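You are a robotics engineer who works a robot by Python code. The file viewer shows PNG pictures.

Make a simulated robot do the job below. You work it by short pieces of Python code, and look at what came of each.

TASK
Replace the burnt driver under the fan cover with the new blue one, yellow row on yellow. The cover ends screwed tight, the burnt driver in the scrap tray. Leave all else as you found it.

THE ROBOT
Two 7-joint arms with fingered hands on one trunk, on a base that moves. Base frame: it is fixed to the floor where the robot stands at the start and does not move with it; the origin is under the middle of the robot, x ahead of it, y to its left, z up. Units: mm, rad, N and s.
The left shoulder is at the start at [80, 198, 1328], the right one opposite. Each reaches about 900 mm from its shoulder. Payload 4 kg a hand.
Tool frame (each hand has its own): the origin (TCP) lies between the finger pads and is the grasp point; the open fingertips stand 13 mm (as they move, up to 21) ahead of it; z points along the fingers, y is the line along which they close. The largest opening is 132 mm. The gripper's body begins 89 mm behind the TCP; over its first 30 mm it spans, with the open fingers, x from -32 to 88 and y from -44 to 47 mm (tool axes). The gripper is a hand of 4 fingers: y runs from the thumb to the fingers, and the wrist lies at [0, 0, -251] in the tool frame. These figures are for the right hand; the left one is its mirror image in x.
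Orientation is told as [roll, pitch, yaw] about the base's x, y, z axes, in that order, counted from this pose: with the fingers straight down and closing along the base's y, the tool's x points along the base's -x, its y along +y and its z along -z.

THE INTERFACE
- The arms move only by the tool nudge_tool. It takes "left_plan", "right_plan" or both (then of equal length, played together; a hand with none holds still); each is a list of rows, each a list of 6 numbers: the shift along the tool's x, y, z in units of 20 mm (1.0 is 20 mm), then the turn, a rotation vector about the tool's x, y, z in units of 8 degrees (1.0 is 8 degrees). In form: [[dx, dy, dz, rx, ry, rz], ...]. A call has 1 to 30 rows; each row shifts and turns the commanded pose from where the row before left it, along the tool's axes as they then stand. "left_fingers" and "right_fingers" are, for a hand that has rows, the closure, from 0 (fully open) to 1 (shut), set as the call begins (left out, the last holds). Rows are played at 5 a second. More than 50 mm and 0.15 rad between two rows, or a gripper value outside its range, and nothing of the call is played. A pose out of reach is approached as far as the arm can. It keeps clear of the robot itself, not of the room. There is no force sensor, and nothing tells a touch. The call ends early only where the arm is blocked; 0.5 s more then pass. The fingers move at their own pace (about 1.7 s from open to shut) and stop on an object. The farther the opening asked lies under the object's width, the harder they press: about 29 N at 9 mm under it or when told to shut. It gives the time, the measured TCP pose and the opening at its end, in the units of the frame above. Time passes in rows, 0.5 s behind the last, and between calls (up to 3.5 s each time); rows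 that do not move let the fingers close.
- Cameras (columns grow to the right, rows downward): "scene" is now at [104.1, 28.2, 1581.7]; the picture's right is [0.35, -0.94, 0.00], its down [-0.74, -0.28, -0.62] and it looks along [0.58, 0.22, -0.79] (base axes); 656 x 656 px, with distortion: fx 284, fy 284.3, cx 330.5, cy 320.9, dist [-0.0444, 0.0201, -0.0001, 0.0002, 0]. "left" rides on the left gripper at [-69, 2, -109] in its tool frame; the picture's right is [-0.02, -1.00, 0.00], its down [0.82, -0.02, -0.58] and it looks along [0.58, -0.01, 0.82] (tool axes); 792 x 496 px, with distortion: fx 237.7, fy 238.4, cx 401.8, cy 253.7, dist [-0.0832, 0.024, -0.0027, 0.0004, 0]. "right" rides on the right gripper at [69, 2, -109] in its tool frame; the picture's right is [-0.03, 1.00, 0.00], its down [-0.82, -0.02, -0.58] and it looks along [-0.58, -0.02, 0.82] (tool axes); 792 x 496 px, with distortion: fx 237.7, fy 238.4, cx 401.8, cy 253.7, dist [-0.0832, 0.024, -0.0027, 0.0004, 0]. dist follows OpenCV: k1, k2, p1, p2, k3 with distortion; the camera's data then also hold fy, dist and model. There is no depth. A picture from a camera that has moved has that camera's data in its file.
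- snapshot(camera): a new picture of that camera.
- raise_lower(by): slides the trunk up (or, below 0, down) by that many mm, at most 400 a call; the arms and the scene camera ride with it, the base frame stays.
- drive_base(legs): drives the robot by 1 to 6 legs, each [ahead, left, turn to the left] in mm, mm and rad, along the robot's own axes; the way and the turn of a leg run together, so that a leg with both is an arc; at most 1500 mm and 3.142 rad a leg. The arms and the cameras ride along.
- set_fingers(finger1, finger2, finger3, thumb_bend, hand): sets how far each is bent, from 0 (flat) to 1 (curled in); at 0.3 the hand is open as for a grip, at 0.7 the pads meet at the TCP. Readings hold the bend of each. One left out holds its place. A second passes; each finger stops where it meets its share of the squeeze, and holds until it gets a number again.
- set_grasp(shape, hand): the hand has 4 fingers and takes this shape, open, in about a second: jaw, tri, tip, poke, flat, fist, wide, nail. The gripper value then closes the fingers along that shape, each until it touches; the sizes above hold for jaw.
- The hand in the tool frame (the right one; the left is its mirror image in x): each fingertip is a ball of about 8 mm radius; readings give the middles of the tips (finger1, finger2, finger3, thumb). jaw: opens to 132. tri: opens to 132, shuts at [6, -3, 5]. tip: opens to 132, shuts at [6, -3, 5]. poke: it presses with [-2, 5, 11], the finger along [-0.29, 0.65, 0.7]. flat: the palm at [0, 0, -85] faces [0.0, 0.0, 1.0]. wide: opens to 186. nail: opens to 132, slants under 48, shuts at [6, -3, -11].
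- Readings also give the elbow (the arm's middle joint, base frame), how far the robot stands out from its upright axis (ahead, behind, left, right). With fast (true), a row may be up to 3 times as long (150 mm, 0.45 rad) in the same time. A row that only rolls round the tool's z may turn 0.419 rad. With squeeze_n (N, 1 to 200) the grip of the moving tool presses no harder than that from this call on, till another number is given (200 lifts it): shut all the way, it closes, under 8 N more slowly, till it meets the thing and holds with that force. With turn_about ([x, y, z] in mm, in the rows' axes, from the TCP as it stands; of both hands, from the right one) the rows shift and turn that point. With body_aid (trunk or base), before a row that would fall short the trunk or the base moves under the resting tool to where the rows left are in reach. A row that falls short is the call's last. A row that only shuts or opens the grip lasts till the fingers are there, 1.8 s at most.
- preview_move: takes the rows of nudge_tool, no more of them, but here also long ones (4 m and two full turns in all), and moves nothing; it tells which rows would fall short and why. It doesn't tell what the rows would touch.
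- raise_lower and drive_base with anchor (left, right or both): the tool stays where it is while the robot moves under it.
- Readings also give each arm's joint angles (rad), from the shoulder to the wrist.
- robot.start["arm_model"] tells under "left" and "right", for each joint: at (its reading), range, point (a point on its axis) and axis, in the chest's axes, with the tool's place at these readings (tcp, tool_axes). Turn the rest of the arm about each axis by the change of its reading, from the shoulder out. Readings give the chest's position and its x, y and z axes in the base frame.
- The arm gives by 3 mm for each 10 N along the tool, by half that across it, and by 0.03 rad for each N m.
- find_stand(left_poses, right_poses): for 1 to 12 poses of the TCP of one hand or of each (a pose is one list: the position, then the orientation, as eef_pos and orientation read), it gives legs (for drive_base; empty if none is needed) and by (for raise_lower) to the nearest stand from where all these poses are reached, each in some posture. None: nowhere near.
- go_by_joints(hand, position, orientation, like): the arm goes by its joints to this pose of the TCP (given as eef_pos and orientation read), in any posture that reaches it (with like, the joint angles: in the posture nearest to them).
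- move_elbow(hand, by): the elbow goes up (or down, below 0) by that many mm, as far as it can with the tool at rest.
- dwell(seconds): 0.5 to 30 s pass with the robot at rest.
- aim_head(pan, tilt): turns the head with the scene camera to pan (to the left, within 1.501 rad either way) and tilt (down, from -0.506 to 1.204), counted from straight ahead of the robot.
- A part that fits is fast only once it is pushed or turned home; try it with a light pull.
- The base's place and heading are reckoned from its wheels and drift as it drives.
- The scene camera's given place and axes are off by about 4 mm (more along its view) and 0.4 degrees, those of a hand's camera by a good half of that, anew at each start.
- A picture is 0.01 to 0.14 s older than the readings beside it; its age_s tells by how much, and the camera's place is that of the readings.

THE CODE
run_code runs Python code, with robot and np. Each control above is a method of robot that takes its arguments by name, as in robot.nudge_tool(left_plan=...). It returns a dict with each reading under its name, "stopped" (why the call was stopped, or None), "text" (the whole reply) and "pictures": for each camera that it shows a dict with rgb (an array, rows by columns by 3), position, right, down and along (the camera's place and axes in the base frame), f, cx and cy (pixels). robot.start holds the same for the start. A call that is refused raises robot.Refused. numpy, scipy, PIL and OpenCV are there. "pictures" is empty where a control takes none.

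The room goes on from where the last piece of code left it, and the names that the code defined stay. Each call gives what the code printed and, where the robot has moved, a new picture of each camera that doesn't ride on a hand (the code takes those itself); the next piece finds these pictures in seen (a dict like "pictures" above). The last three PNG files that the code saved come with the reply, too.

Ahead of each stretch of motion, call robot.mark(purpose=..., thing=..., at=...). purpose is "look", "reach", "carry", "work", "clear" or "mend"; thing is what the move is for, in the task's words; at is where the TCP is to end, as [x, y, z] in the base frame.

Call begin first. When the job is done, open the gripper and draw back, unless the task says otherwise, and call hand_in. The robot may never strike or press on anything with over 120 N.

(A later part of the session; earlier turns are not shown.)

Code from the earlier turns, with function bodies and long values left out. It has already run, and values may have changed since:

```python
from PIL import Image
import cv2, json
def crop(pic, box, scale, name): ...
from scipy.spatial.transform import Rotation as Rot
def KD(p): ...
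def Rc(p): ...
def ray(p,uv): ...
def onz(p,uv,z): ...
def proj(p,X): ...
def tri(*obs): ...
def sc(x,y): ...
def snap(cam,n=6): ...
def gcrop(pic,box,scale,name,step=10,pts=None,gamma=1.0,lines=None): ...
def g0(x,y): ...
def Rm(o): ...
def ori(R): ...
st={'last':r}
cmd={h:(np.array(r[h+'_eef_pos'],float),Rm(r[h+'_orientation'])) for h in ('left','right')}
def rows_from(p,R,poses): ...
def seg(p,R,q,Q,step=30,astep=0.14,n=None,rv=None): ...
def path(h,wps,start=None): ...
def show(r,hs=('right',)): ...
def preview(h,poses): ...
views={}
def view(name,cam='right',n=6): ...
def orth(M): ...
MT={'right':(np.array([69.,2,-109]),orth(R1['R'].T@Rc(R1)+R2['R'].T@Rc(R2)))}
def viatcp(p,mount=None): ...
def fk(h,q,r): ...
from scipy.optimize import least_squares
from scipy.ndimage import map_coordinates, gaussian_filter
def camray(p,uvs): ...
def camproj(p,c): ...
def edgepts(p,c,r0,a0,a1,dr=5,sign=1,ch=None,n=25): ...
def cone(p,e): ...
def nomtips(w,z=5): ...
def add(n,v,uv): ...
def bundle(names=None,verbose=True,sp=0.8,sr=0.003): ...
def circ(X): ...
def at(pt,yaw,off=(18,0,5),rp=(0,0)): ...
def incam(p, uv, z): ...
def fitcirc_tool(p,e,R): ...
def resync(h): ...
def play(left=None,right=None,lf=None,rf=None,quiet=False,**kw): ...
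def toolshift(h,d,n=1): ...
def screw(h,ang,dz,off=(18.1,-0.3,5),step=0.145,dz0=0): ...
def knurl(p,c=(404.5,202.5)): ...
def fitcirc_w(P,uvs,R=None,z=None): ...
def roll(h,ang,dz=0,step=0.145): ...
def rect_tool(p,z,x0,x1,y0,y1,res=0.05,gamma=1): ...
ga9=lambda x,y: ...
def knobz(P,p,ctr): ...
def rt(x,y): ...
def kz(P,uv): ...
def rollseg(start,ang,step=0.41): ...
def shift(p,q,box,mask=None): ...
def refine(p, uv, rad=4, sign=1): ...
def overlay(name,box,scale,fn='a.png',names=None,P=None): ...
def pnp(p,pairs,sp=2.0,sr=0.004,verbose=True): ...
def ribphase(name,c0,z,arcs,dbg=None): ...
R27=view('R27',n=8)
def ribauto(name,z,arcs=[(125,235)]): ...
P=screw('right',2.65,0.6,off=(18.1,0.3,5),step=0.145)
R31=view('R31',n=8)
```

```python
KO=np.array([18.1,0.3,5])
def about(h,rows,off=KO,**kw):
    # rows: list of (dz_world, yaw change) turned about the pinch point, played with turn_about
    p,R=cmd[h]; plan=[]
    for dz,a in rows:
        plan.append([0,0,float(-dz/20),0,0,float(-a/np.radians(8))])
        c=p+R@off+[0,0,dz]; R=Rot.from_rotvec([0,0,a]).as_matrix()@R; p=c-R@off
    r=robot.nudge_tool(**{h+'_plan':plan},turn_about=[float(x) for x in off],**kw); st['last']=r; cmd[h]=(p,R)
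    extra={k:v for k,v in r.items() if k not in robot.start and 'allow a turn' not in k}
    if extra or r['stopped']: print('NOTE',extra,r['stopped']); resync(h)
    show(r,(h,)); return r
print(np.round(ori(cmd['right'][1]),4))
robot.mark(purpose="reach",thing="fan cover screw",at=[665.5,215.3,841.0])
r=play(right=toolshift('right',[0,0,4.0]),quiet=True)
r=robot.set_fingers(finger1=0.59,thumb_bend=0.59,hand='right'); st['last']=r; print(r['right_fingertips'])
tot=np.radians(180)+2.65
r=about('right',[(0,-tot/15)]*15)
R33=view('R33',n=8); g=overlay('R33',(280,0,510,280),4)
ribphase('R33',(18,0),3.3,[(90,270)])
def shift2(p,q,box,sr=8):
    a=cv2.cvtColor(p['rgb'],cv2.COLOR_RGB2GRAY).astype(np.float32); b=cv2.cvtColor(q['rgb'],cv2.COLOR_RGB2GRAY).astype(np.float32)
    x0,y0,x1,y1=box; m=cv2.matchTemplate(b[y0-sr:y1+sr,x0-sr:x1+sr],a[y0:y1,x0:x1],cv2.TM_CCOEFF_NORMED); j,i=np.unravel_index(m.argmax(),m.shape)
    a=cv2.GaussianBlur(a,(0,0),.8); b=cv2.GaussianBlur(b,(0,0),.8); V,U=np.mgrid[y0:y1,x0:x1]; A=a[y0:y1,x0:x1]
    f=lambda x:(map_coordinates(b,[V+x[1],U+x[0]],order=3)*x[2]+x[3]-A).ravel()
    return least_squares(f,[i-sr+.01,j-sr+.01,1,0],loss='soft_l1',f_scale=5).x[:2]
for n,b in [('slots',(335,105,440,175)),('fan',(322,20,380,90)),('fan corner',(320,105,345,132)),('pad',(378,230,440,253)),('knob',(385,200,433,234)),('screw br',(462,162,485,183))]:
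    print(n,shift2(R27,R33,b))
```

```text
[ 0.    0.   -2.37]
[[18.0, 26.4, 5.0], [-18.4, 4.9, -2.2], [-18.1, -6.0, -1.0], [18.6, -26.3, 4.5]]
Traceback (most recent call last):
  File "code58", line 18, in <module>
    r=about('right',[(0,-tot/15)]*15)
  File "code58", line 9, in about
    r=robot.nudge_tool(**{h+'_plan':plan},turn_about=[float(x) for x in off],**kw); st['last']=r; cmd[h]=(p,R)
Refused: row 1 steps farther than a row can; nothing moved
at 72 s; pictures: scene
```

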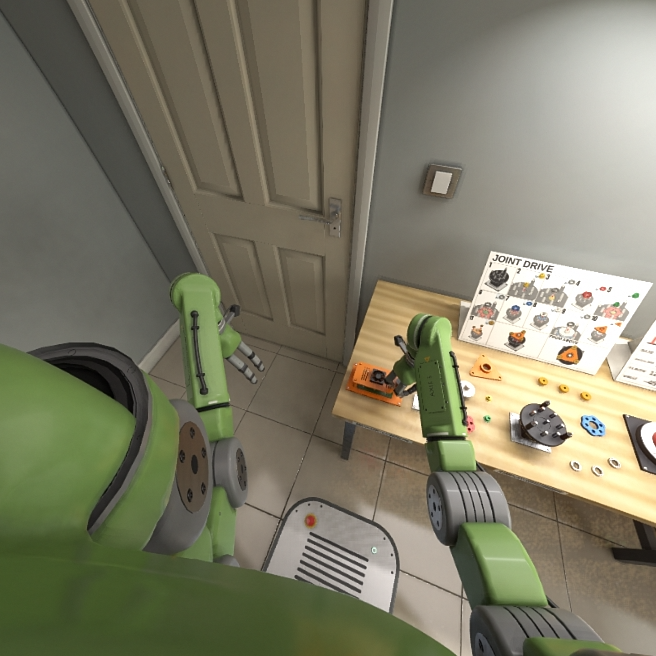

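```python
def shift2(p,q,box,sr=8):
    a=cv2.cvtColor(p['rgb'],cv2.COLOR_RGB2GRAY).astype(np.float32); b=cv2.cvtColor(q['rgb'],cv2.COLOR_RGB2GRAY).astype(np.float32)
    x0,y0,x1,y1=box; m=cv2.matchTemplate(b[y0-sr:y1+sr,x0-sr:x1+sr],a[y0:y1,x0:x1],cv2.TM_CCOEFF_NORMED); j,i=np.unravel_index(m.argmax(),m.shape)
    a=cv2.GaussianBlur(a,(0,0),.8); b=cv2.GaussianBlur(b,(0,0),.8); V,U=np.mgrid[y0:y1,x0:x1]; A=a[y0:y1,x0:x1]
    f=lambda x:(map_coordinates(b,[V+x[1],U+x[0]],order=3)*x[2]+x[3]-A).ravel()
    return least_squares(f,[i-sr+.01,j-sr+.01,1,0],loss='soft_l1',f_scale=5).x[:2]
R33a=view('R33a',n=8); ribphase('R33a',(18,0),3.3,[(100,260)])
tot=np.radians(180)+2.65
r=play(right=screw('right',-tot,0,off=KO,step=0.3),fast=True)
R33=view('R33',n=8); g=overlay('R33',(280,0,510,280),4)
ribphase('R33',(18,0),3.3,[(90,270)])
KB=[('slots',(335,105,440,175)),('fan',(322,20,380,90)),('fan corner',(320,105,345,132)),('pad',(378,230,440,253)),('knob',(385,200,433,234)),('screw br',(462,162,485,183))]
for n,b in KB: print(n,shift2(R27,R33,b))
```

```text
R33a c [16.13 -0.14] R 12.42 tool ph 13.1 world ph 1.1 {20: np.float64(0.006), 22: np.float64(0.063), 24: np.float64(0.219), 26: np.float64(0.048), 28: np.float64(0.03)}
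t 76.5 stopped None
right [664.7, 212.9, 837.3] [-0.001, 0.001, -1.881] w 37.3 bend [0.59, 0.73, 0.73, 0.59] 
 tips [[18.0, 26.4, 5.0], [-18.4, 4.9, -2.2], [-18.1, -6.0, -1.0], [19.7, -26.4, 4.9]] 
 q [-0.337, 0.298, 0.168, 1.433, 2.21, 2.433, 2.854] elbow [379.4, 109.9, 1027.9] 
 cmd [665.55 215.25 841.1 ] [0.0, 0.0, -1.88]
{'knob': [405.4, 199.3], 'fan': [343.5, 37.8], 'scr fr': [355.6, 209.6], 'scr br': [473.0, 166.8], 's1f': [347.6, 164.9], 's1b': [433.2, 130.0], 's3f': [335.9, 140.6], 's3b': [425.1, 101.9], 'pad fl': [376.1, 252.2], 'pad bl': [432.0, 234.5], 'pad s fl': [385.7, 256.8], 'pad s bl': [426.7, 243.4], 'pcb br': [451.6, 134.3], 'pcb fr': [350.5, 173.9]}
R33 c [18.63 -0.3 ] R 12.55 tool ph 11.0 world ph 1.2 {20: np.float64(0.016), 22: np.float64(0.022), 24: np.float64(0.22), 26: np.float64(0.035), 28: np.float64(0.009)}
slots [-3.89 -6.14]
fan [ -5.12 -10.79]
fan corner [-5.7  -7.27]
pad [-0.96 -1.95]
knob [-1.92 -2.19]
screw br [-0.77 -4.08]
at 76 s; pictures: scene, a.png
```

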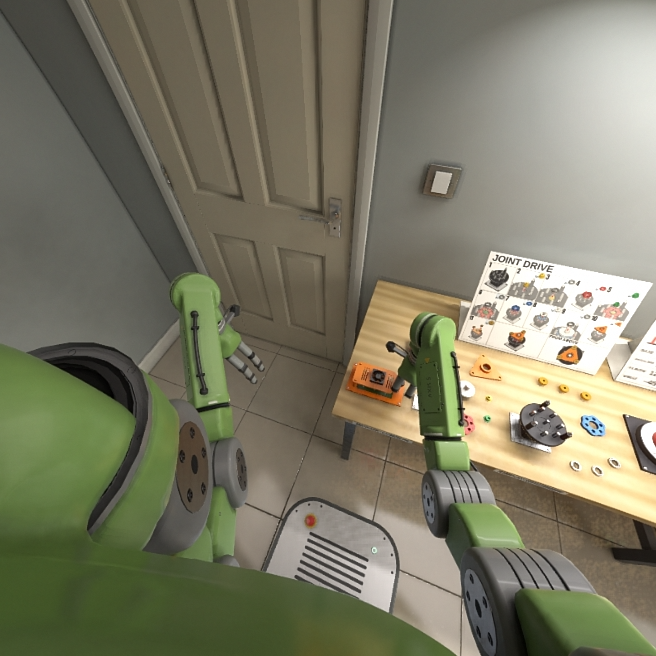

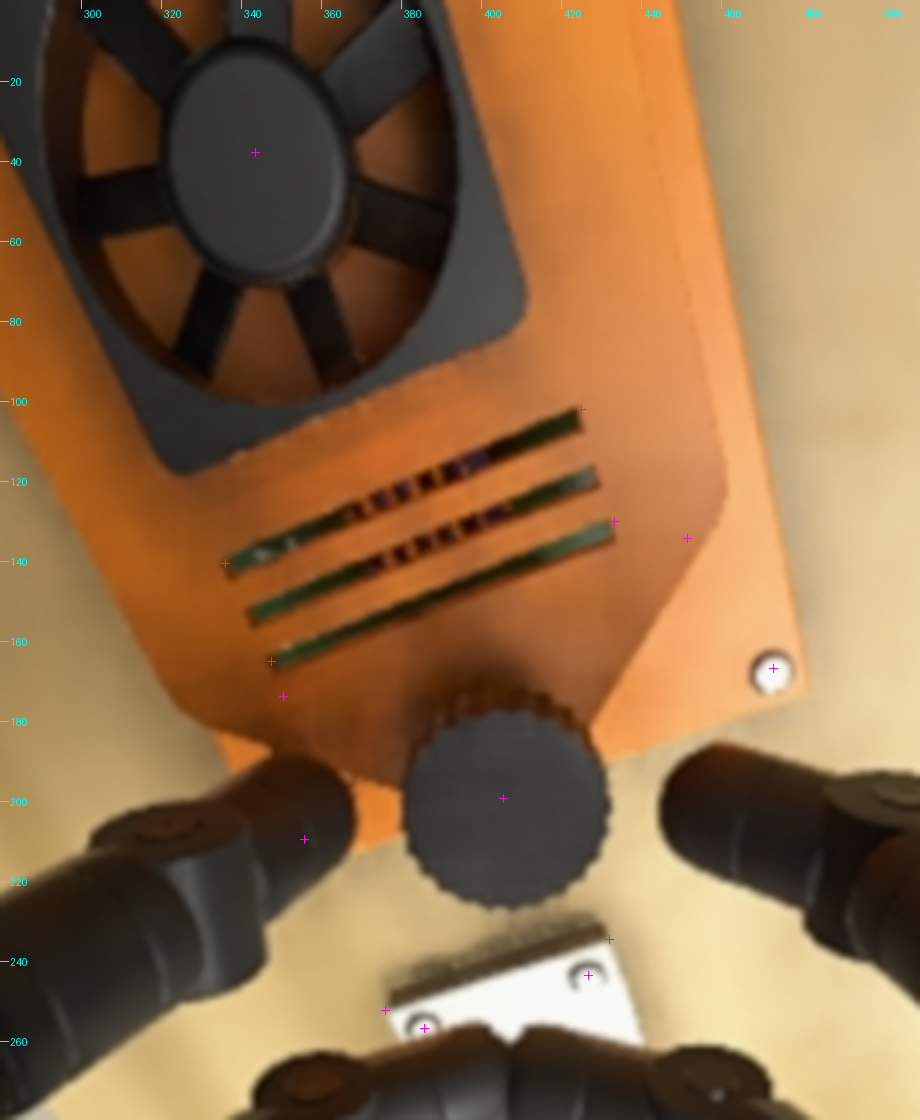

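```python
import re,ast
def cmdread(h,n=5):
    l=st['last']; R=cmd[h][1]; tp=np.array(l[h+'_fingertips']); out=[]
    for i in range(n):
        d=np.ones(3)*((i+.5)/n-.5)
        t=robot.preview_move(**{h+'_plan':[[float(x) for x in R.T@d/20]+[0,0,0]]})['text']
        F=np.array(ast.literal_eval(t[t.rfind('frame): ')+8:].split('\n')[0])); out.append((F-d-tp@R.T).mean(0))
    return np.mean(out,0)
print(cmdread('right'),cmd['right'][0],r['chest position'],r['trunk travel left (down, up)'])
g27=lambda x,y:(280+(x+.5)/4-.5,0+(y+.5)/4-.5)
base27=[('scr br',g27(773,688)),('fan',g27(281,209)),('s1b',g27(618,555)),('s1f',g27(291,683)),('s3f',g27(244,591)),('s3b',g27(589,448)),('pad bl',g27(613,951)),('pad fl',g27(392,1019)),('pad s bl',g27(591,987))]
P27=pnp(R27,base27)
def track(p,q,uv,w=9,sr=14):
    u,v=int(round(uv[0])),int(round(uv[1])); return np.array(uv)+shift2(p,q,(u-w,v-w,u+w+1,v+w+1),sr=sr)
b33=[(n,track(R27,R33,uv,w=(26 if n=='fan' else 7))) for n,uv in base27]
P33=pnp(R33,b33)
def knobw(P,c,z):
    t,M=MT['right']; uv=camproj(P,(np.array([c[0],c[1],z])-t)@M)[0]; return kz(P,uv)
print(knobw(P27,(16.75,.78),3.3),knobw(P33,(18.63,-.3),3.3))
```

```text
[665.62 214.63 838.58] [665.55 215.25 841.1 ] [153.5, 262.3, 1321.2] [-733.0, 107.0]
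pnp tcp [665.02 216.77 840.06] [-0.0038, 0.0034, -1.8769] corr [-0.48  0.57 -0.04] res [0.37 0.03 0.45 0.77 0.27 0.17 0.33 0.28 0.45]
pnp tcp [665.11 213.49 838.26] [-0.0014, 0.0072, -1.879] corr [0.41 0.59 0.96] res [0.51 0.26 0.66 0.61 0.77 0.07 0.46 0.32 0.4 ]
[ 0.26 -0.07  3.16] [ 0.3  -0.09  4.45]
at 76 s; pictures: scene
```

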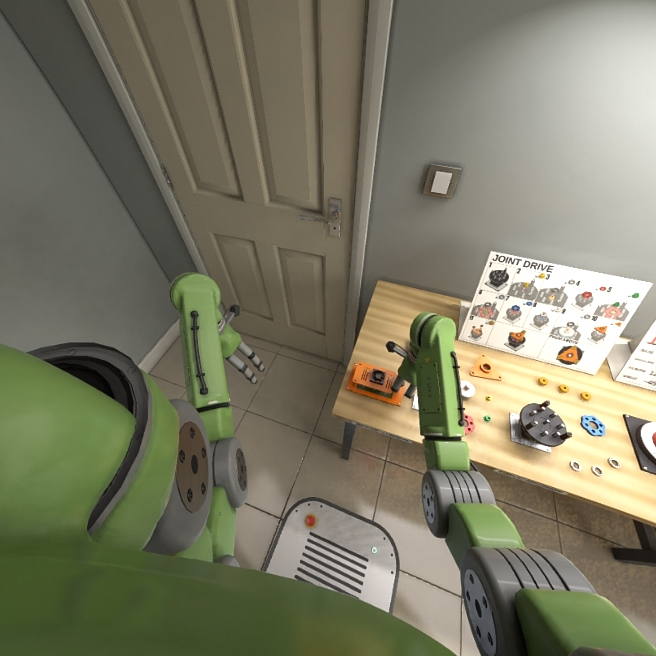

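```python
def sync(h): cmd[h]=(cmdread(h),cmd[h][1])
sync('right')
robot.mark(purpose="work",thing="fan cover screw",at=[658,221,845])
r=play(right=toolshift('right',[1.6,-0.5,-2.3]),quiet=True)
r=robot.set_fingers(finger1=0.72,thumb_bend=0.72,hand='right'); st['last']=r; show(r); print(cmdread('right'))
R34=view('R34',n=6); ribauto('R34',3.5)
r=play(right=screw('right',np.radians(150),1.2,off=KO,step=0.145)); print(cmdread('right'))
R35=view('R35',n=6); ribauto('R35',3.5); g=overlay('R35',(280,60,540,300),4)
```

```text
t 77.8 stopped None
right [662.8, 215.8, 841.9] [-0.007, 0.004, -1.875] w 19.8 bend [0.61, 0.73, 0.73, 0.7] 
 tips [[18.2, 21.2, 6.7], [-18.4, 4.9, -2.2], [-18.1, -6.0, -1.0], [17.8, -13.8, 7.8]] 
 q [-0.34, 0.3, 0.176, 1.429, 2.199, 2.459, 2.833] elbow [378.9, 116.4, 1026.7] 
 cmd [665.63 216.31 840.88] [0.0, 0.0, -1.88]
[665.79 216.5  840.77]
R34 c [18.21  3.71] R 12.00 tool ph 11.4 world ph 1.2 {20: np.float64(0.061), 22: np.float64(0.096), 24: np.float64(0.216), 26: np.float64(0.119), 28: np.float64(0.046)}
t 82.0 stopped None
right [687.3, 242.8, 843.2] [-0.002, 0.007, 0.74] w 19.8 bend [0.61, 0.73, 0.73, 0.7] 
 tips [[18.7, 20.9, 8.2], [-18.4, 4.9, -2.2], [-18.1, -6.0, -1.0], [19.0, -13.2, 8.4]] 
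 q [-0.386, 0.309, 0.379, 1.138, 2.292, 2.306, 0.367] elbow [402.4, 129.0, 1055.6] 
 cmd [685.02 245.41 842.08] [0.0, 0.0, 0.738]
[685.38 245.53 843.05]
R35 c [19.4   3.26] R 12.71 tool ph 10.9 world ph 1.5 {20: np.float64(0.022), 22: np.float64(0.038), 24: np.float64(0.137), 26: np.float64(0.166), 28: np.float64(0.069)}
{'knob': [414.9, 200.3], 'fan': [492.6, 260.7], 'scr fr': [440.3, 102.6], 'scr br': [359.7, 205.9], 's1f': [470.8, 185.7], 's1b': [417.4, 239.7], 's3f': [484.8, 199.1], 's3b': [431.4, 249.7], 'pad bl': [344.0, 123.4], 'pad s bl': [340.8, 107.4], 'pcb br': [392.2, 217.1], 'pcb fr': [458.2, 141.7]}
at 82 s; pictures: scene, a.png
```

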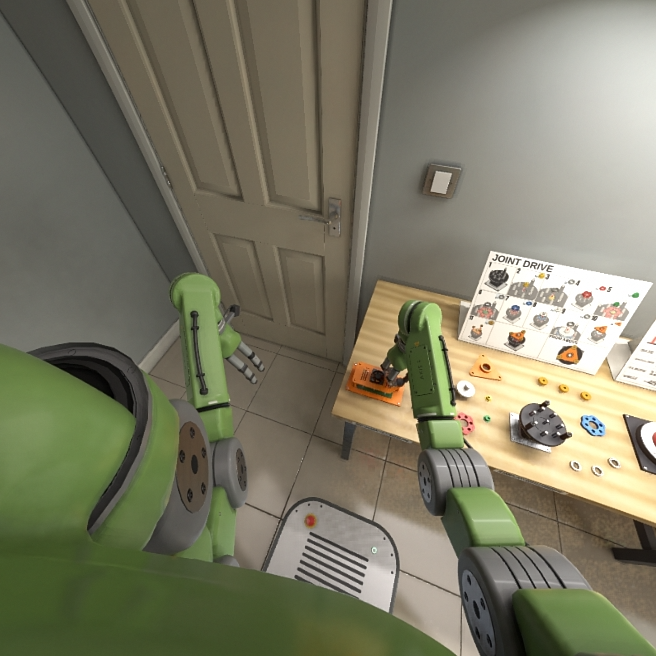

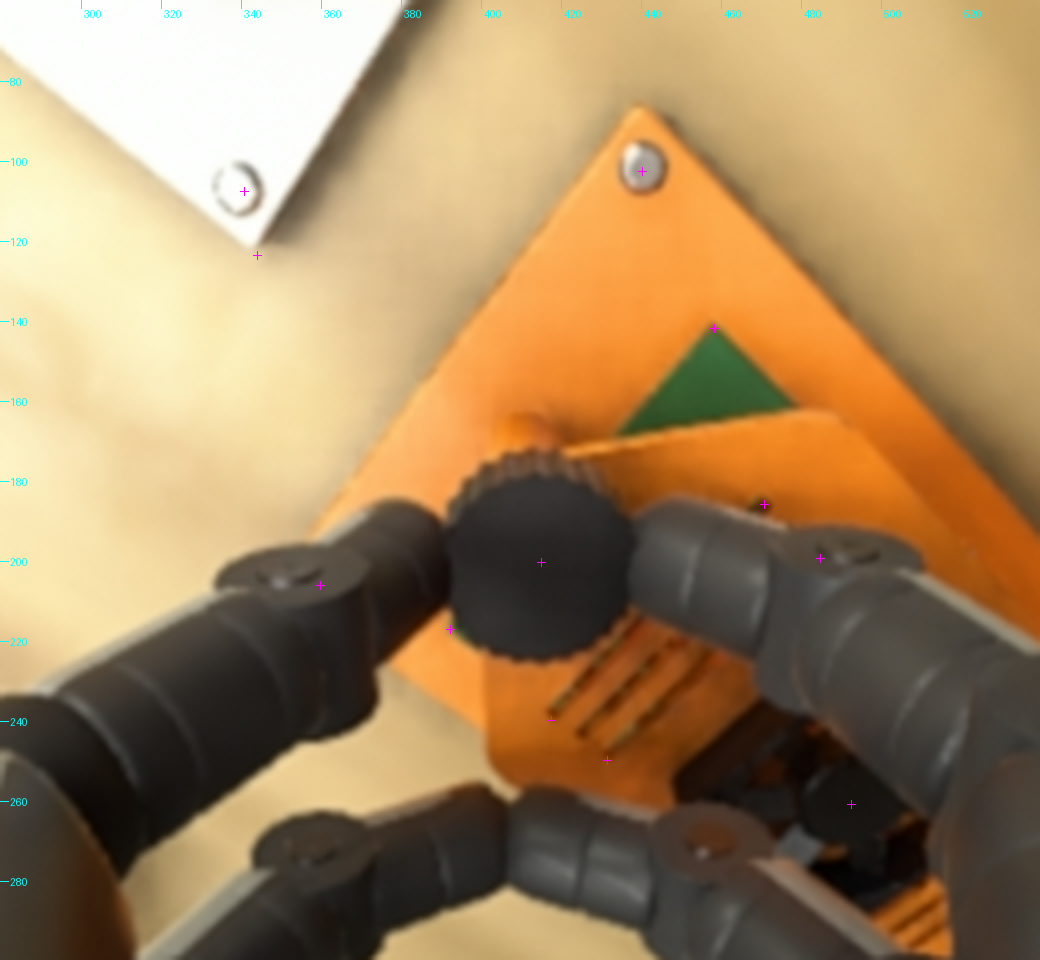

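```python
P=screw('right',3.15,1.2,off=KO,step=0.145)
P+=path('right',[(P[-1][0]+[0,0,2.5],None,dict(n=2))],start=P[-1])
r=play(right=P); print(cmdread('right'))
R36=view('R36',n=8); g=overlay('R36',(120,20,520,280),3,'a.png')
ribauto('R36',4.5)
```

```text
t 87.1 stopped None
right [655.1, 223.5, 844.1] [-0.01, -0.005, -2.393] w 19.9 bend [0.61, 0.73, 0.73, 0.7] 
 tips [[18.7, 22.0, 8.2], [-18.4, 4.9, -2.2], [-18.1, -6.0, -1.0], [17.6, -13.0, 7.2]] 
 q [-0.363, -0.012, 0.86, 0.942, 2.34, 2.25, -2.768] elbow [369.2, 112.2, 1067.7] 
 cmd [657.93 221.39 845.78] [0.0, 0.0, -2.395]
[657.8  221.73 847.3 ]
{'knob': [413.2, 200.0], 'fan': [301.7, 106.9], 'scr fr': [388.3, 224.9], 'scr br': [471.4, 133.9], 's1f': [356.8, 195.5], 's1b': [408.0, 129.0], 's3f': [338.6, 181.9], 's3b': [388.6, 111.0], 'pad fl': [423.6, 252.7], 'pad bl': [465.5, 214.3], 'pad br': [512.5, 255.0], 'pad s fl': [433.8, 253.0], 'pad s bl': [464.9, 224.5], 'pinF': [155.3, 62.2], 'pcb br': [435.1, 117.7], 'pcb fr': [369.4, 198.2], 'pcb fl': [223.5, 90.1]}
R36 c [18.29  4.22] R 12.06 tool ph 12.6 world ph 0.3 {20: np.float64(0.06), 22: np.float64(0.091), 24: np.float64(0.224), 26: np.float64(0.131), 28: np.float64(0.026)}
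at 87 s; pictures: scene, a.png
```

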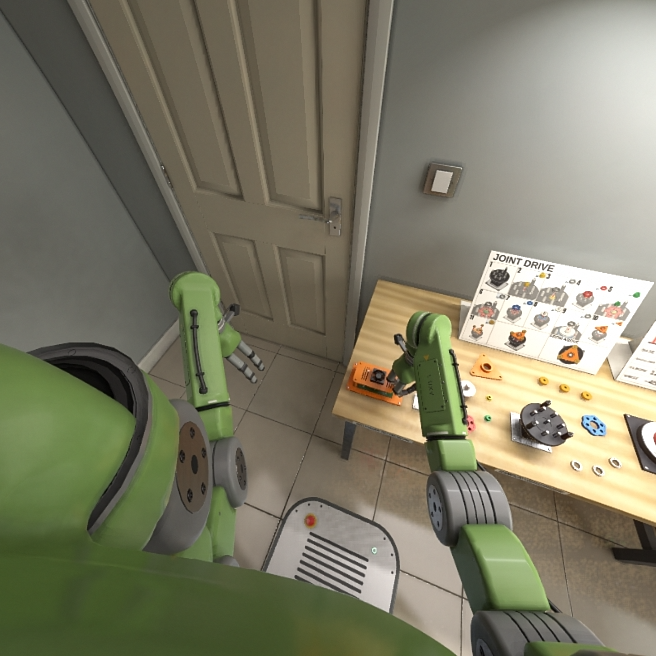

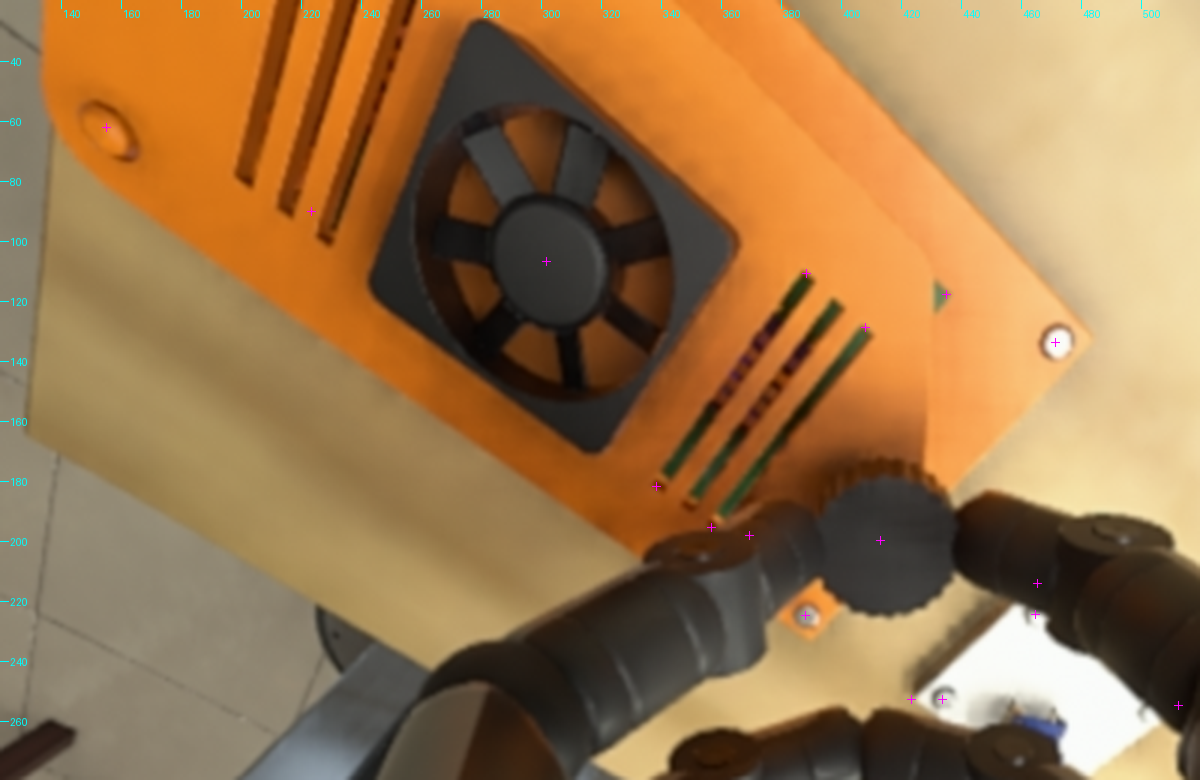

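```python
def ortho(P,c,half,res=0.25,z=None):
    xs=np.arange(-half,half+1e-6,res); X,Y=np.meshgrid(c[0]-xs,c[1]-xs,indexing='ij')
    W=np.stack([X,Y,np.full_like(X,c[2] if z is None else z)],-1).reshape(-1,3)
    uv=proj(P,W).reshape(*X.shape,2).astype(np.float32)
    return cv2.remap(P['rgb'],uv[...,0],uv[...,1],cv2.INTER_CUBIC)
names=['R7','R27','R29','R30','R31','R33a','R33','R35','R36']
rows=[]
for n in names:
    P=viatcp(views[n]); im=ortho(P,[670.8,245,822.6],50,0.25); im=np.ascontiguousarray(im); cv2.putText(im,n,(5,20),0,.7,(0,255,255),2); rows.append(im)
Image.fromarray(np.vstack([np.hstack(rows[i:i+3]) for i in (0,3,6)])).save('a.png')
```

```text
at 87 s; pictures: a.png
```

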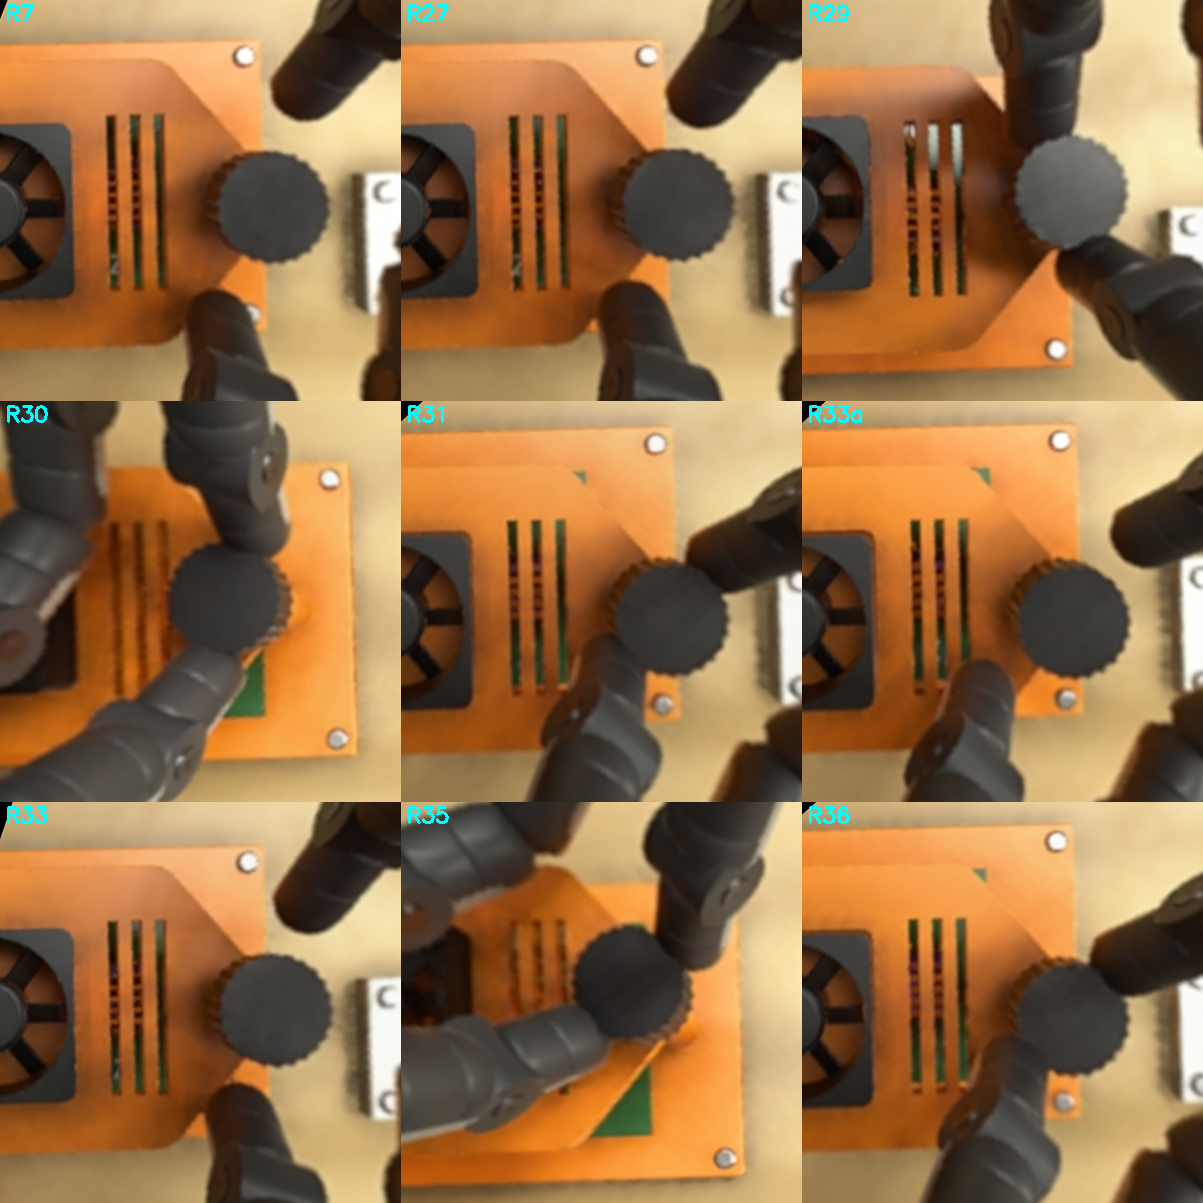

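```python
sync('right'); print(cmd['right'][0], cmd['right'][1].T@(np.array(r['right_eef_pos'])-cmd['right'][0]))
P=toolshift('right',[0,-4.5,0],n=2)
p_,R_=P[-1]; c=p_+R_@np.array([18.1,4.8,5]); 
for a in (0.06,0.12):
    Q=Rot.from_rotvec([0,0,a]).as_matrix()@R_; P.append((c-Q@np.array([18.1,4.8,5]),Q))
robot.mark(purpose="work",thing="fan cover screw",at=[float(x) for x in P[-1][0]])
r=play(right=P); print(cmdread('right'), cmd['right'][1].T@(np.array(r['right_eef_pos'])-cmd['right'][0]))
R37=view('R37',n=8); g=overlay('R37',(120,20,520,280),3,'a.png')
ribauto('R37',5.5)
```

```text
[657.8  221.73 847.3 ] [-0.78 -3.13  3.2 ]
t 88.3 stopped None
right [654.9, 223.0, 844.5] [-0.005, -0.007, -2.281] w 20.0 bend [0.6, 0.73, 0.73, 0.7] 
 tips [[18.0, 24.5, 7.7], [-18.4, 4.9, -2.2], [-18.1, -6.0, -1.0], [18.3, -10.1, 7.9]] 
 q [-0.367, -0.019, 0.88, 0.923, 2.335, 2.246, -2.876] elbow [369.9, 115.0, 1067.0] 
 cmd [655.91 223.12 847.3 ] [0.0, 0.0, -2.275]
[655.65 223.29 847.35] [-0.74 -0.69  2.8 ]
{'knob': [416.8, 199.5], 'fan': [314.6, 92.1], 'scr fr': [384.4, 222.0], 'scr br': [476.4, 140.9], 's1f': [359.1, 189.2], 's1b': [418.9, 128.4], 's3f': [342.2, 173.3], 's3b': [401.7, 108.0], 'pad fl': [416.4, 253.0], 'pad bl': [461.7, 219.0], 'pad br': [501.8, 263.0], 'pad s fl': [426.5, 254.2], 'pad s bl': [459.9, 229.0], 'pcb br': [443.3, 120.6], 'pcb fr': [368.5, 193.3], 'pcb fl': [227.6, 63.2]}
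R37 c [18.08  6.17] R 12.19 tool ph 12.5 world ph 6.8 {20: np.float64(0.053), 22: np.float64(0.101), 24: np.float64(0.203), 26: np.float64(0.115), 28: np.float64(0.039)}
at 88 s; pictures: scene, a.png
```

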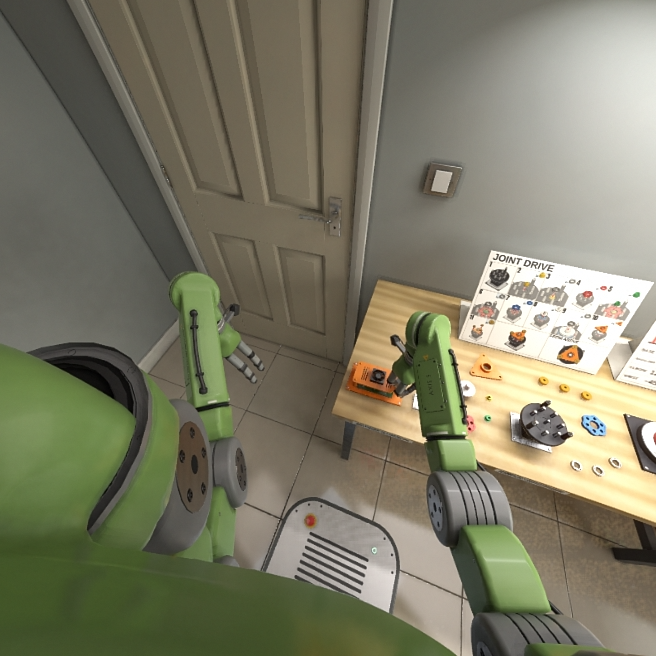

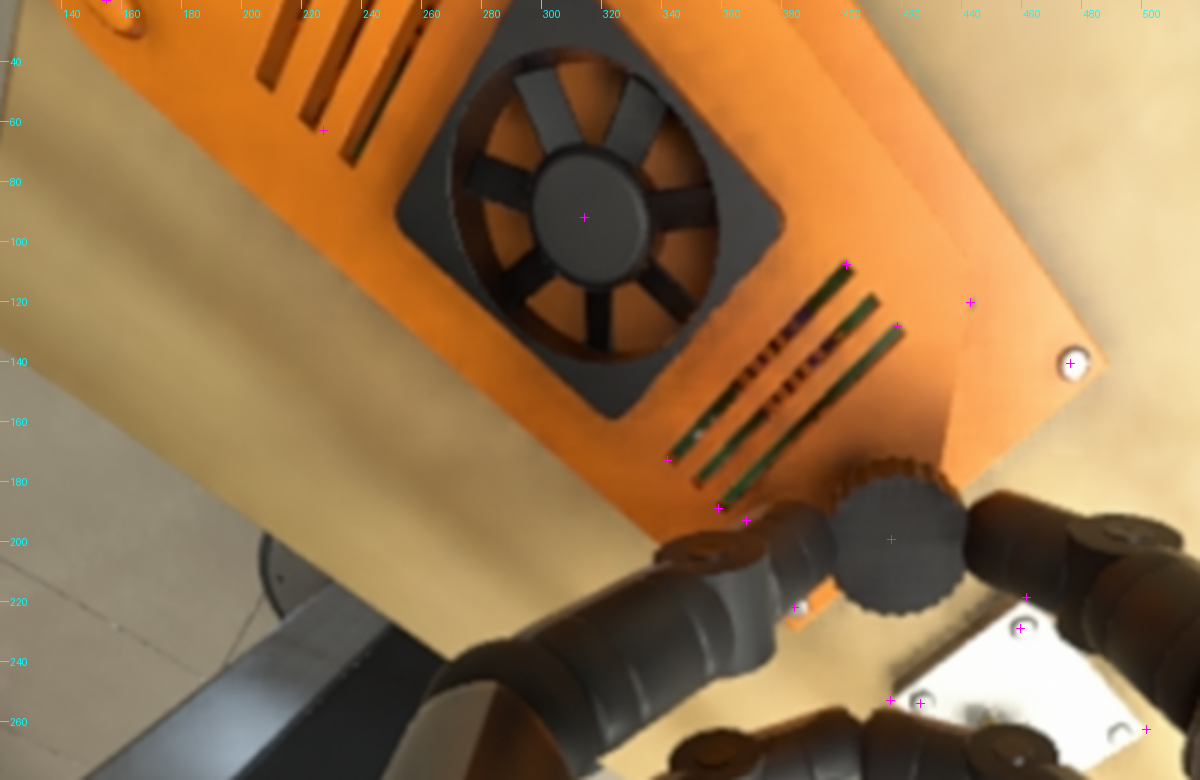

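```python
ZC=822.6
def orthog(P,c,hx,hy,res=0.2,z=ZC):
    X,Y=np.meshgrid(c[0]+np.arange(-hx,hx+1e-6,res),c[1]+np.arange(-hy,hy+1e-6,res),indexing='ij')
    W=np.stack([X,Y,np.full_like(X,z)],-1).reshape(-1,3); uv=proj(P,W).reshape(*X.shape,2).astype(np.float32)
    return cv2.remap(P['rgb'].astype(np.float32),uv[...,0],uv[...,1],cv2.INTER_CUBIC)
def slotoff(P):
    # y of the three slots and x of their ends, on the cover plane
    im=orthog(P,[670,261],28,11); 
    m=np.log(im[...,0]+8)  # red channel: slots are dark
    prof=m[140-60:140+60].mean(0); ys=261+np.arange(-11,11+1e-6,.2)
    gr=np.gradient(gaussian_filter(prof,1.5)); out=[]
    for y0 in (255.2,261.2,267.2):
        i=np.where(abs(ys-y0)<2.8)[0]; a=np.clip(-gr[i],0,None)**2; b=np.clip(gr[i],0,None)**2
        out.append(((a*ys[i]).sum()/a.sum(),(b*ys[i]).sum()/b.sum()))
    return np.array(out)
def knobc(name,c0,z,arcs):
    import io,contextlib
    f=io.StringIO()
    with contextlib.redirect_stdout(f): ribphase(name,c0,z,arcs)
    s=f.getvalue(); return np.array([float(x) for x in s[s.find('[')+1:s.find(']')].split()]),float(s.split('R ')[-1].split()[0])
A1=[(125,235)]
for n,c0,z,arcs in [('R4',(19,-.6),31.5,A1),('R6',(19.6,0),18,A1),('R7',(17.5,.7),.8,A1),('R8',(18.3,-1),1.5,A1),('R11',(0,.4),.3,[(90,140),(205,270)]),('R16',(0,.4),0,[(90,140),(205,270)]),('R26',(0,.6),.5,[(90,140),(205,270)]),('R27',(16.8,.8),3.3,A1),('R28',(18.2,4.3),4,A1),('R33',(19.8,-.3),.6,A1),('R34',(17.5,3.7),4.5,A1),('R31',(17.5,4),4,A1),('R32',(17.7,3.8),4.5,A1),('R33a',(17,0),1.5,A1),('R36',(18,4.2),5.5,A1),('R37',(18,6.2),5.5,A1)]:
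    p=views[n]; P=viatcp(p); so=slotoff(P); dy=so.mean()-261.15
    c,Rr=knobc(n,c0,z,arcs); t,M=MT['right']
    far=np.array([c[0]-Rr+12.22,c[1],z])   # centre from the far edge and the known radius
    uv=camproj(p,(far-t)@M)[0]; o,d=ray(P,uv); o=o-[0,dy,0]; s_=(233.5-o[1])/d[1]; X=o+d*s_
    print(n,'dy %.2f'%dy,'slot w',(so[:,1]-so[:,0]).round(1),'R',Rr,'knob x %.1f z %.2f'%(X[0],X[2]))
```

```text
R4 dy -0.91 slot w [1.8 1.8 1.9] R 11.76 knob x 671.2 z 837.78
R6 dy -1.19 slot w [1.5 1.3 1.8] R 12.33 knob x 670.9 z 838.28
R7 dy -0.12 slot w [1.7 1.9 2. ] R 12.22 knob x 671.1 z 838.36
R8 dy -1.00 slot w [1.6 1.7 1.8] R 11.93 knob x 670.8 z 837.63
R11 dy -0.77 slot w [2.2 2.1 2. ] R 12.33 knob x 670.8 z 838.05
R16 dy -0.13 slot w [2.3 2.1 2.1] R 12.29 knob x 670.6 z 838.91
R26 dy -0.73 slot w [2.2 2.  2. ] R 12.1 knob x 671.4 z 838.86
R27 dy -0.59 slot w [1.7 1.9 1.9] R 12.3 knob x 671.5 z 839.02
R28 dy 0.52 slot w [1.7 1.9 2. ] R 12.31 knob x 670.6 z 839.92
R33 dy -0.46 slot w [1.7 1.9 1.9] R 12.24 knob x 670.7 z 839.63
R34 dy -0.77 slot w [1.7 1.8 1.8] R 12.09 knob x 671.9 z 839.77
R31 dy -0.27 slot w [1.8 1.9 2. ] R 12.22 knob x 671.0 z 840.82
R32 dy -0.32 slot w [1.8 2.  2. ] R 12.17 knob x 671.0 z 840.75
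R33a dy -0.71 slot w [1.7 1.9 2. ] R 12.19 knob x 671.2 z 840.65
R36 dy -0.19 slot w [1.8 2.  2. ] R 12.19 knob x 671.7 z 840.75
R37 dy -0.20 slot w [1.8 1.9 1.9] R 12.19 knob x 671.7 z 840.47
at 88 s; pictures: none, as the robot has not moved
```

```python
def patchobs(A,B,c,half=5,res=0.25,sr=3.0):
    a=orthog(A,c,half,half,res,c[2]); b=orthog(B,c,half+sr,half+sr,res,c[2])
    a=np.log(a+10); b=np.log(b+10)
    hp=lambda im:cv2.GaussianBlur(im,(0,0),1.5)-cv2.GaussianBlur(im,(0,0),8)
    bb=orthog(A,c,half+sr,half+sr,res,c[2]); k=int(round(sr/res)); a=hp(np.log(bb+10))[k:-k,k:-k]; b=hp(b)
    m=cv2.matchTemplate(b,a,cv2.TM_CCOEFF_NORMED); i,j=np.unravel_index(m.argmax(),m.shape)
    if not(0<i<m.shape[0]-1 and 0<j<m.shape[1]-1): return None,0
    di=.5*(m[i-1,j]-m[i+1,j])/(m[i-1,j]-2*m[i,j]+m[i+1,j]); dj=.5*(m[i,j-1]-m[i,j+1])/(m[i,j-1]-2*m[i,j]+m[i,j+1])
    return proj(B,np.array(c)+[(i+di-k)*res,(j+dj-k)*res,0])[0],m.max()
PATCH=[(649,261,822.6),(692,261,822.6),(650,278,831.3),(689,278,831.3),(650,316,831.3),(689,316,831.3),(661,297,831.3),(677,297,831.3),(669,305,831.3),(669,289,831.3),(713.2,221.2,786.5),(629.4,218.8,786.3),(675,182,788),(629.5,181,788),(648,333,822.6),(639.4,356.7,822.2)]
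def relpose(A,pB,patches=PATCH,minc=.75,verbose=False,half=5):
    B=viatcp(pB)
    for it in range(2):
        pairs=[]
        for c in patches:
            ok=all(8<u[0]<784 and 12<u[1]<400 for u in (proj(A,c)[0],proj(B,c)[0]))
            if not ok: continue
            uv,q=patchobs(A,B,c,half=half)
            if q>minc: pairs.append((np.array(c,float),uv))
        B=pnp(pB,pairs,verbose=verbose and it==1)
    return B
def knobh(P,n,c0,z,arcs=A1):
    c,Rr=knobc(n,c0,z,arcs); t,M=MT['right']; uv=camproj(P,(np.array([c[0]-Rr+12.22,c[1],z])-t)@M)[0]; return kz(P,uv)
A=viatcp(R31); print('R31',knobh(A,'R31',(17.5,4),4))
for n,c0,z in [('R32',(17.7,3.8),4.5),('R33a',(17,0),1.5),('R36',(18,4.2),5.5),('R37',(18,6.2),5.5),('R33',(19.8,-.3),.6),('R27',(16.8,.8),3.3)]:
    B=relpose(A,views[n],verbose=True); print('   ',n,knobh(B,n,c0,z))
A=viatcp(R27); print('R27',knobh(A,'R27',(16.8,.8),3.3))
for n,c0,z in [('R6',(19.6,0),18),('R7',(17.5,.7),.8),('R8',(18.3,-1),1.5),('R28',(18.2,4.3),4),('R33',(19.8,-.3),.6),('R34',(17.5,3.7),4.5)]:
    B=relpose(A,views[n]); print('   ',n,knobh(B,n,c0,z))
```

```text
R31 [ 0.28 -0.23  5.14]
code66:4: RuntimeWarning: invalid value encountered in log
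  a=np.log(a+10); b=np.log(b+10)
code66:6: RuntimeWarning: invalid value encountered in log
  bb=orthog(A,c,half+sr,half+sr,res,c[2]); k=int(round(sr/res)); a=hp(np.log(bb+10))[k:-k,k:-k]; b=hp(b)
pnp tcp [654.88 222.35 842.08] [-0.0127, 0.0021, -2.362] corr [ 0.08 -0.05 -0.02] res [0.04 0.05 0.08 0.19 0.03 0.06 0.09 0.06 0.09 0.15 0.23 0.42 0.24 0.03 0.06]
    R32 [ 0.3  -0.26  5.12]
pnp tcp [657.88 220.2  838.71] [-0.0041, 0.0027, -2.3678] corr [-0.12  0.5   0.31] res [0.3  0.26 0.35 0.29 0.1  0.19 0.03 0.23 0.08 0.15 0.05 0.07]
    R33a [ 0.22 -0.22  5.04]
pnp tcp [654.63 223.37 844.66] [-0.0081, -0.002, -2.3902] corr [-0.47 -0.13  0.56] res [0.08 0.12 0.1  0.12 0.12 0.18 0.13 0.07 0.21 0.21 0.35 2.88 0.07 0.26]
    R36 [ 0.39 -0.34  5.36]
pnp tcp [654.24 222.83 844.99] [-0.0067, -0.0027, -2.2775] corr [-0.66 -0.17  0.49] res [0.33 0.2  0.74 0.61 0.32 0.27 0.26 0.1  0.18 0.07 0.46 0.05]
    R37 [ 0.3  -0.19  5.52]
pnp tcp [664.78 213.21 838.48] [-0.0013, 0.0025, -1.8792] corr [0.08 0.31 1.18] res [0.54 0.92 0.8  0.59 0.67 0.25 0.27]
    R33 [ 0.05 -0.01  5.37]
pnp tcp [664.68 216.54 840.51] [-0.0032, -0.001, -1.8769] corr [-0.82  0.34  0.41] res [0.59 1.25 0.87 0.42 0.65 0.66 0.37 0.24]
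    R27 [-0.02  0.01  4.23]
R27 [ 0.83 -0.22  4.07]
    R6 [ 0.52 -0.28  3.58]
    R7 [ 0.37 -0.12  3.68]
    R8 [ 0.43 -0.15  3.21]
    R28 [ 0.83 -0.16  4.42]
    R33 [ 0.75 -0.22  4.95]
    R34 [ 0.82 -0.17  4.84]
at 88 s; pictures: none, as the robot has not moved
```

```python
robot.mark(purpose="reach",thing="fan cover screw",at=[665.6,216.3,841.3])
r=play(right=toolshift('right',[0,0,3.0]),quiet=True)
r=robot.set_fingers(finger1=0.57,thumb_bend=0.59,hand='right'); st['last']=r; print(r['right_fingertips'])
sync('right')
p_,R_=cmd['right']; y0=ori(R_)[2]; tot=(y0+1.88)%(2*np.pi); n=20
c0=p_+R_@KO; c1=np.array([665.63,216.31,841.3])+Rm([0,0,-1.88])@KO; print(c0,c1,tot)
P=[]
for i in range(1,n+1):
    Q=Rot.from_rotvec([0,0,-tot*i/n]).as_matrix()@R_; c=c0+(c1-c0)*min(1,i/3); P.append((c-Q@KO,Q))
r=play(right=P,fast=True); print(cmdread('right'))
R38=view('R38',n=8); g=overlay('R38',(280,0,510,280),4)
ribphase('R38',(18,0),3.0,[(90,270)])
B=relpose(viatcp(R27),R38,verbose=True); print(knobh(B,'R38',(18,0),3))
```

```text
[[18.7, 30.8, 6.0], [-18.4, 4.9, -2.2], [-18.1, -6.0, -1.0], [17.6, -26.8, 6.1]]
[667.83 236.66 839.48] [671.42 233.46 836.3 ] 5.887993877991494
t 94.3 stopped None
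right [665.6, 215.2, 841.7] [-0.003, 0.003, -1.885] w 42.3 bend [0.56, 0.73, 0.73, 0.59] 
 tips [[17.6, 30.3, 4.7], [-18.4, 4.9, -2.2], [-18.1, -6.0, -1.0], [17.8, -26.2, 5.5]] 
 q [-0.34, 0.305, 0.175, 1.431, 2.19, 2.463, 2.838] elbow [379.0, 115.5, 1025.2] 
 cmd [665.63 216.31 841.3 ] [0.0, 0.0, -1.88]
[665.72 216.49 841.25]
{'knob': [404.9, 200.6], 'fan': [345.8, 48.9], 'scr fr': [357.1, 210.4], 'scr br': [470.7, 168.7], 's1f': [349.5, 167.9], 's1b': [431.2, 134.4], 's3f': [338.4, 144.7], 's3b': [423.4, 107.8], 'pad fl': [377.0, 251.9], 'pad bl': [431.3, 234.5], 'pad s fl': [386.4, 256.3], 'pad s bl': [426.2, 243.2], 'pcb br': [449.7, 137.5], 'pcb fr': [352.1, 176.0]}
R38 c [16.81 -0.08] R 12.27 tool ph 4.8 world ph 7.2 {20: np.float64(0.028), 22: np.float64(0.038), 24: np.float64(0.248), 26: np.float64(0.024), 28: np.float64(0.022)}
pnp tcp [666.13 215.77 841.07] [-0.0022, 0.0028, -1.8836] corr [ 0.53  0.57 -0.63] res [0.04 0.09 0.1  0.04 0.06 0.07 0.15 0.05 0.13 0.08 0.02]
[ 0.85 -0.25  5.84]
at 94 s; pictures: scene, a.png
```

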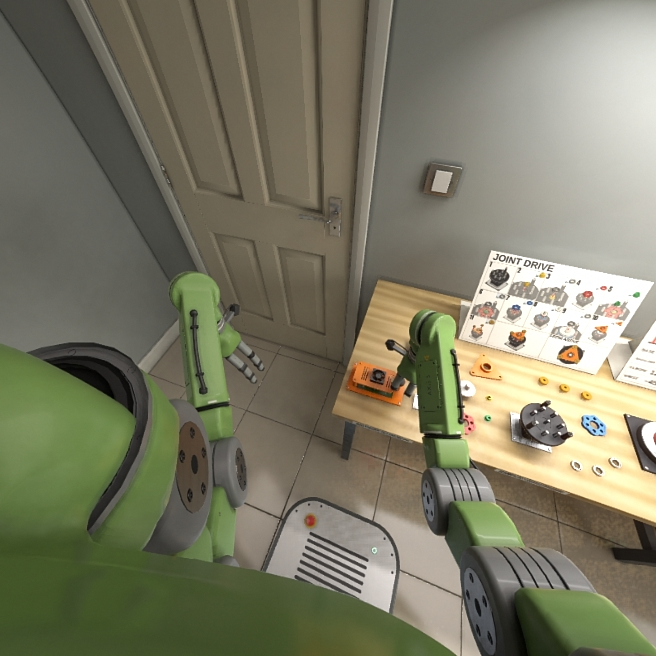

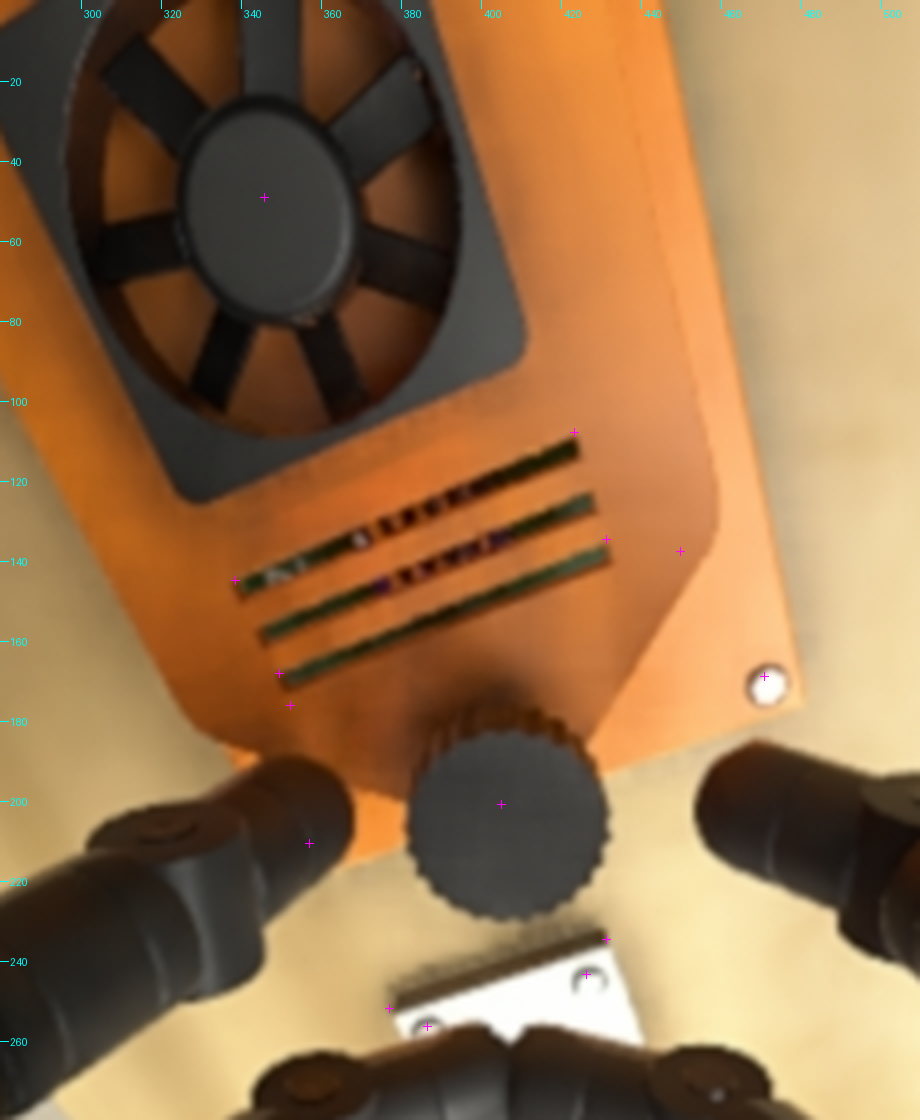

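```python
robot.mark(purpose="work",thing="fan cover screw",at=[658,221,845])
r=play(right=toolshift('right',[-1.0,-0.3,0.3]),quiet=True)
r=robot.set_fingers(finger1=0.72,thumb_bend=0.68,hand='right'); st['last']=r; show(r)
R39=view('R39',n=6); ribauto('R39',3.5)
grip39=cmd['right']
r=play(right=screw('right',np.radians(165),0.5,off=KO,step=0.145,dz0=2.2)); print(cmdread('right'))
R40=view('R40',n=6); ribauto('R40',3.5); g=overlay('R40',(280,60,540,300),4)
```

```text
t 95.9 stopped None
right [661.9, 217.5, 841.0] [-0.007, 0.005, -1.877] w 19.8 bend [0.61, 0.73, 0.73, 0.68] 
 tips [[17.7, 21.8, 7.8], [-18.4, 4.9, -2.2], [-18.1, -6.0, -1.0], [17.6, -13.0, 5.9]] 
 q [-0.344, 0.298, 0.176, 1.436, 2.192, 2.466, 2.831] elbow [381.6, 113.0, 1025.7] 
 cmd [665.04 215.45 841.  ] [0.0, 0.0, -1.88]
R39 c [16.12  4.66] R 12.41 tool ph 5.7 world ph 6.8 {20: np.float64(0.082), 22: np.float64(0.072), 24: np.float64(0.216), 26: np.float64(0.107), 28: np.float64(0.065)}
t 100.4 stopped None
right [683.1, 243.9, 841.3] [0.003, 0.001, 0.999] w 20.1 bend [0.61, 0.73, 0.73, 0.66] 
 tips [[17.7, 21.8, 7.8], [-18.4, 4.9, -2.2], [-18.1, -6.0, -1.0], [18.8, -13.0, 4.1]] 
 q [-0.389, 0.276, 0.426, 1.127, 2.293, 2.311, 0.11] elbow [399.2, 131.4, 1051.1] 
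 cmd [680.87 247.67 843.7 ] [0.0, 0.0, 1.0]
[680.92 247.21 843.12]
R40 c [15.5   4.75] R 12.26 tool ph 7.4 world ph 4.8 {20: np.float64(0.029), 22: np.float64(0.153), 24: np.float64(0.271), 26: np.float64(0.115), 28: np.float64(0.05)}
{'knob': [416.0, 207.6], 'fan': [470.8, 280.1], 'scr fr': [456.7, 118.6], 'scr br': [351.6, 197.1], 's1f': [468.9, 206.0], 's1b': [405.2, 245.0], 's3f': [478.0, 221.5], 's3b': [415.9, 257.5], 'pad bl': [357.8, 110.5], 'pad s bl': [358.8, 93.6], 'pcb br': [381.6, 216.0], 'pcb fr': [463.2, 160.1], 'pcb fl': [519.7, 265.6]}
at 100 s; pictures: scene, a.png
```

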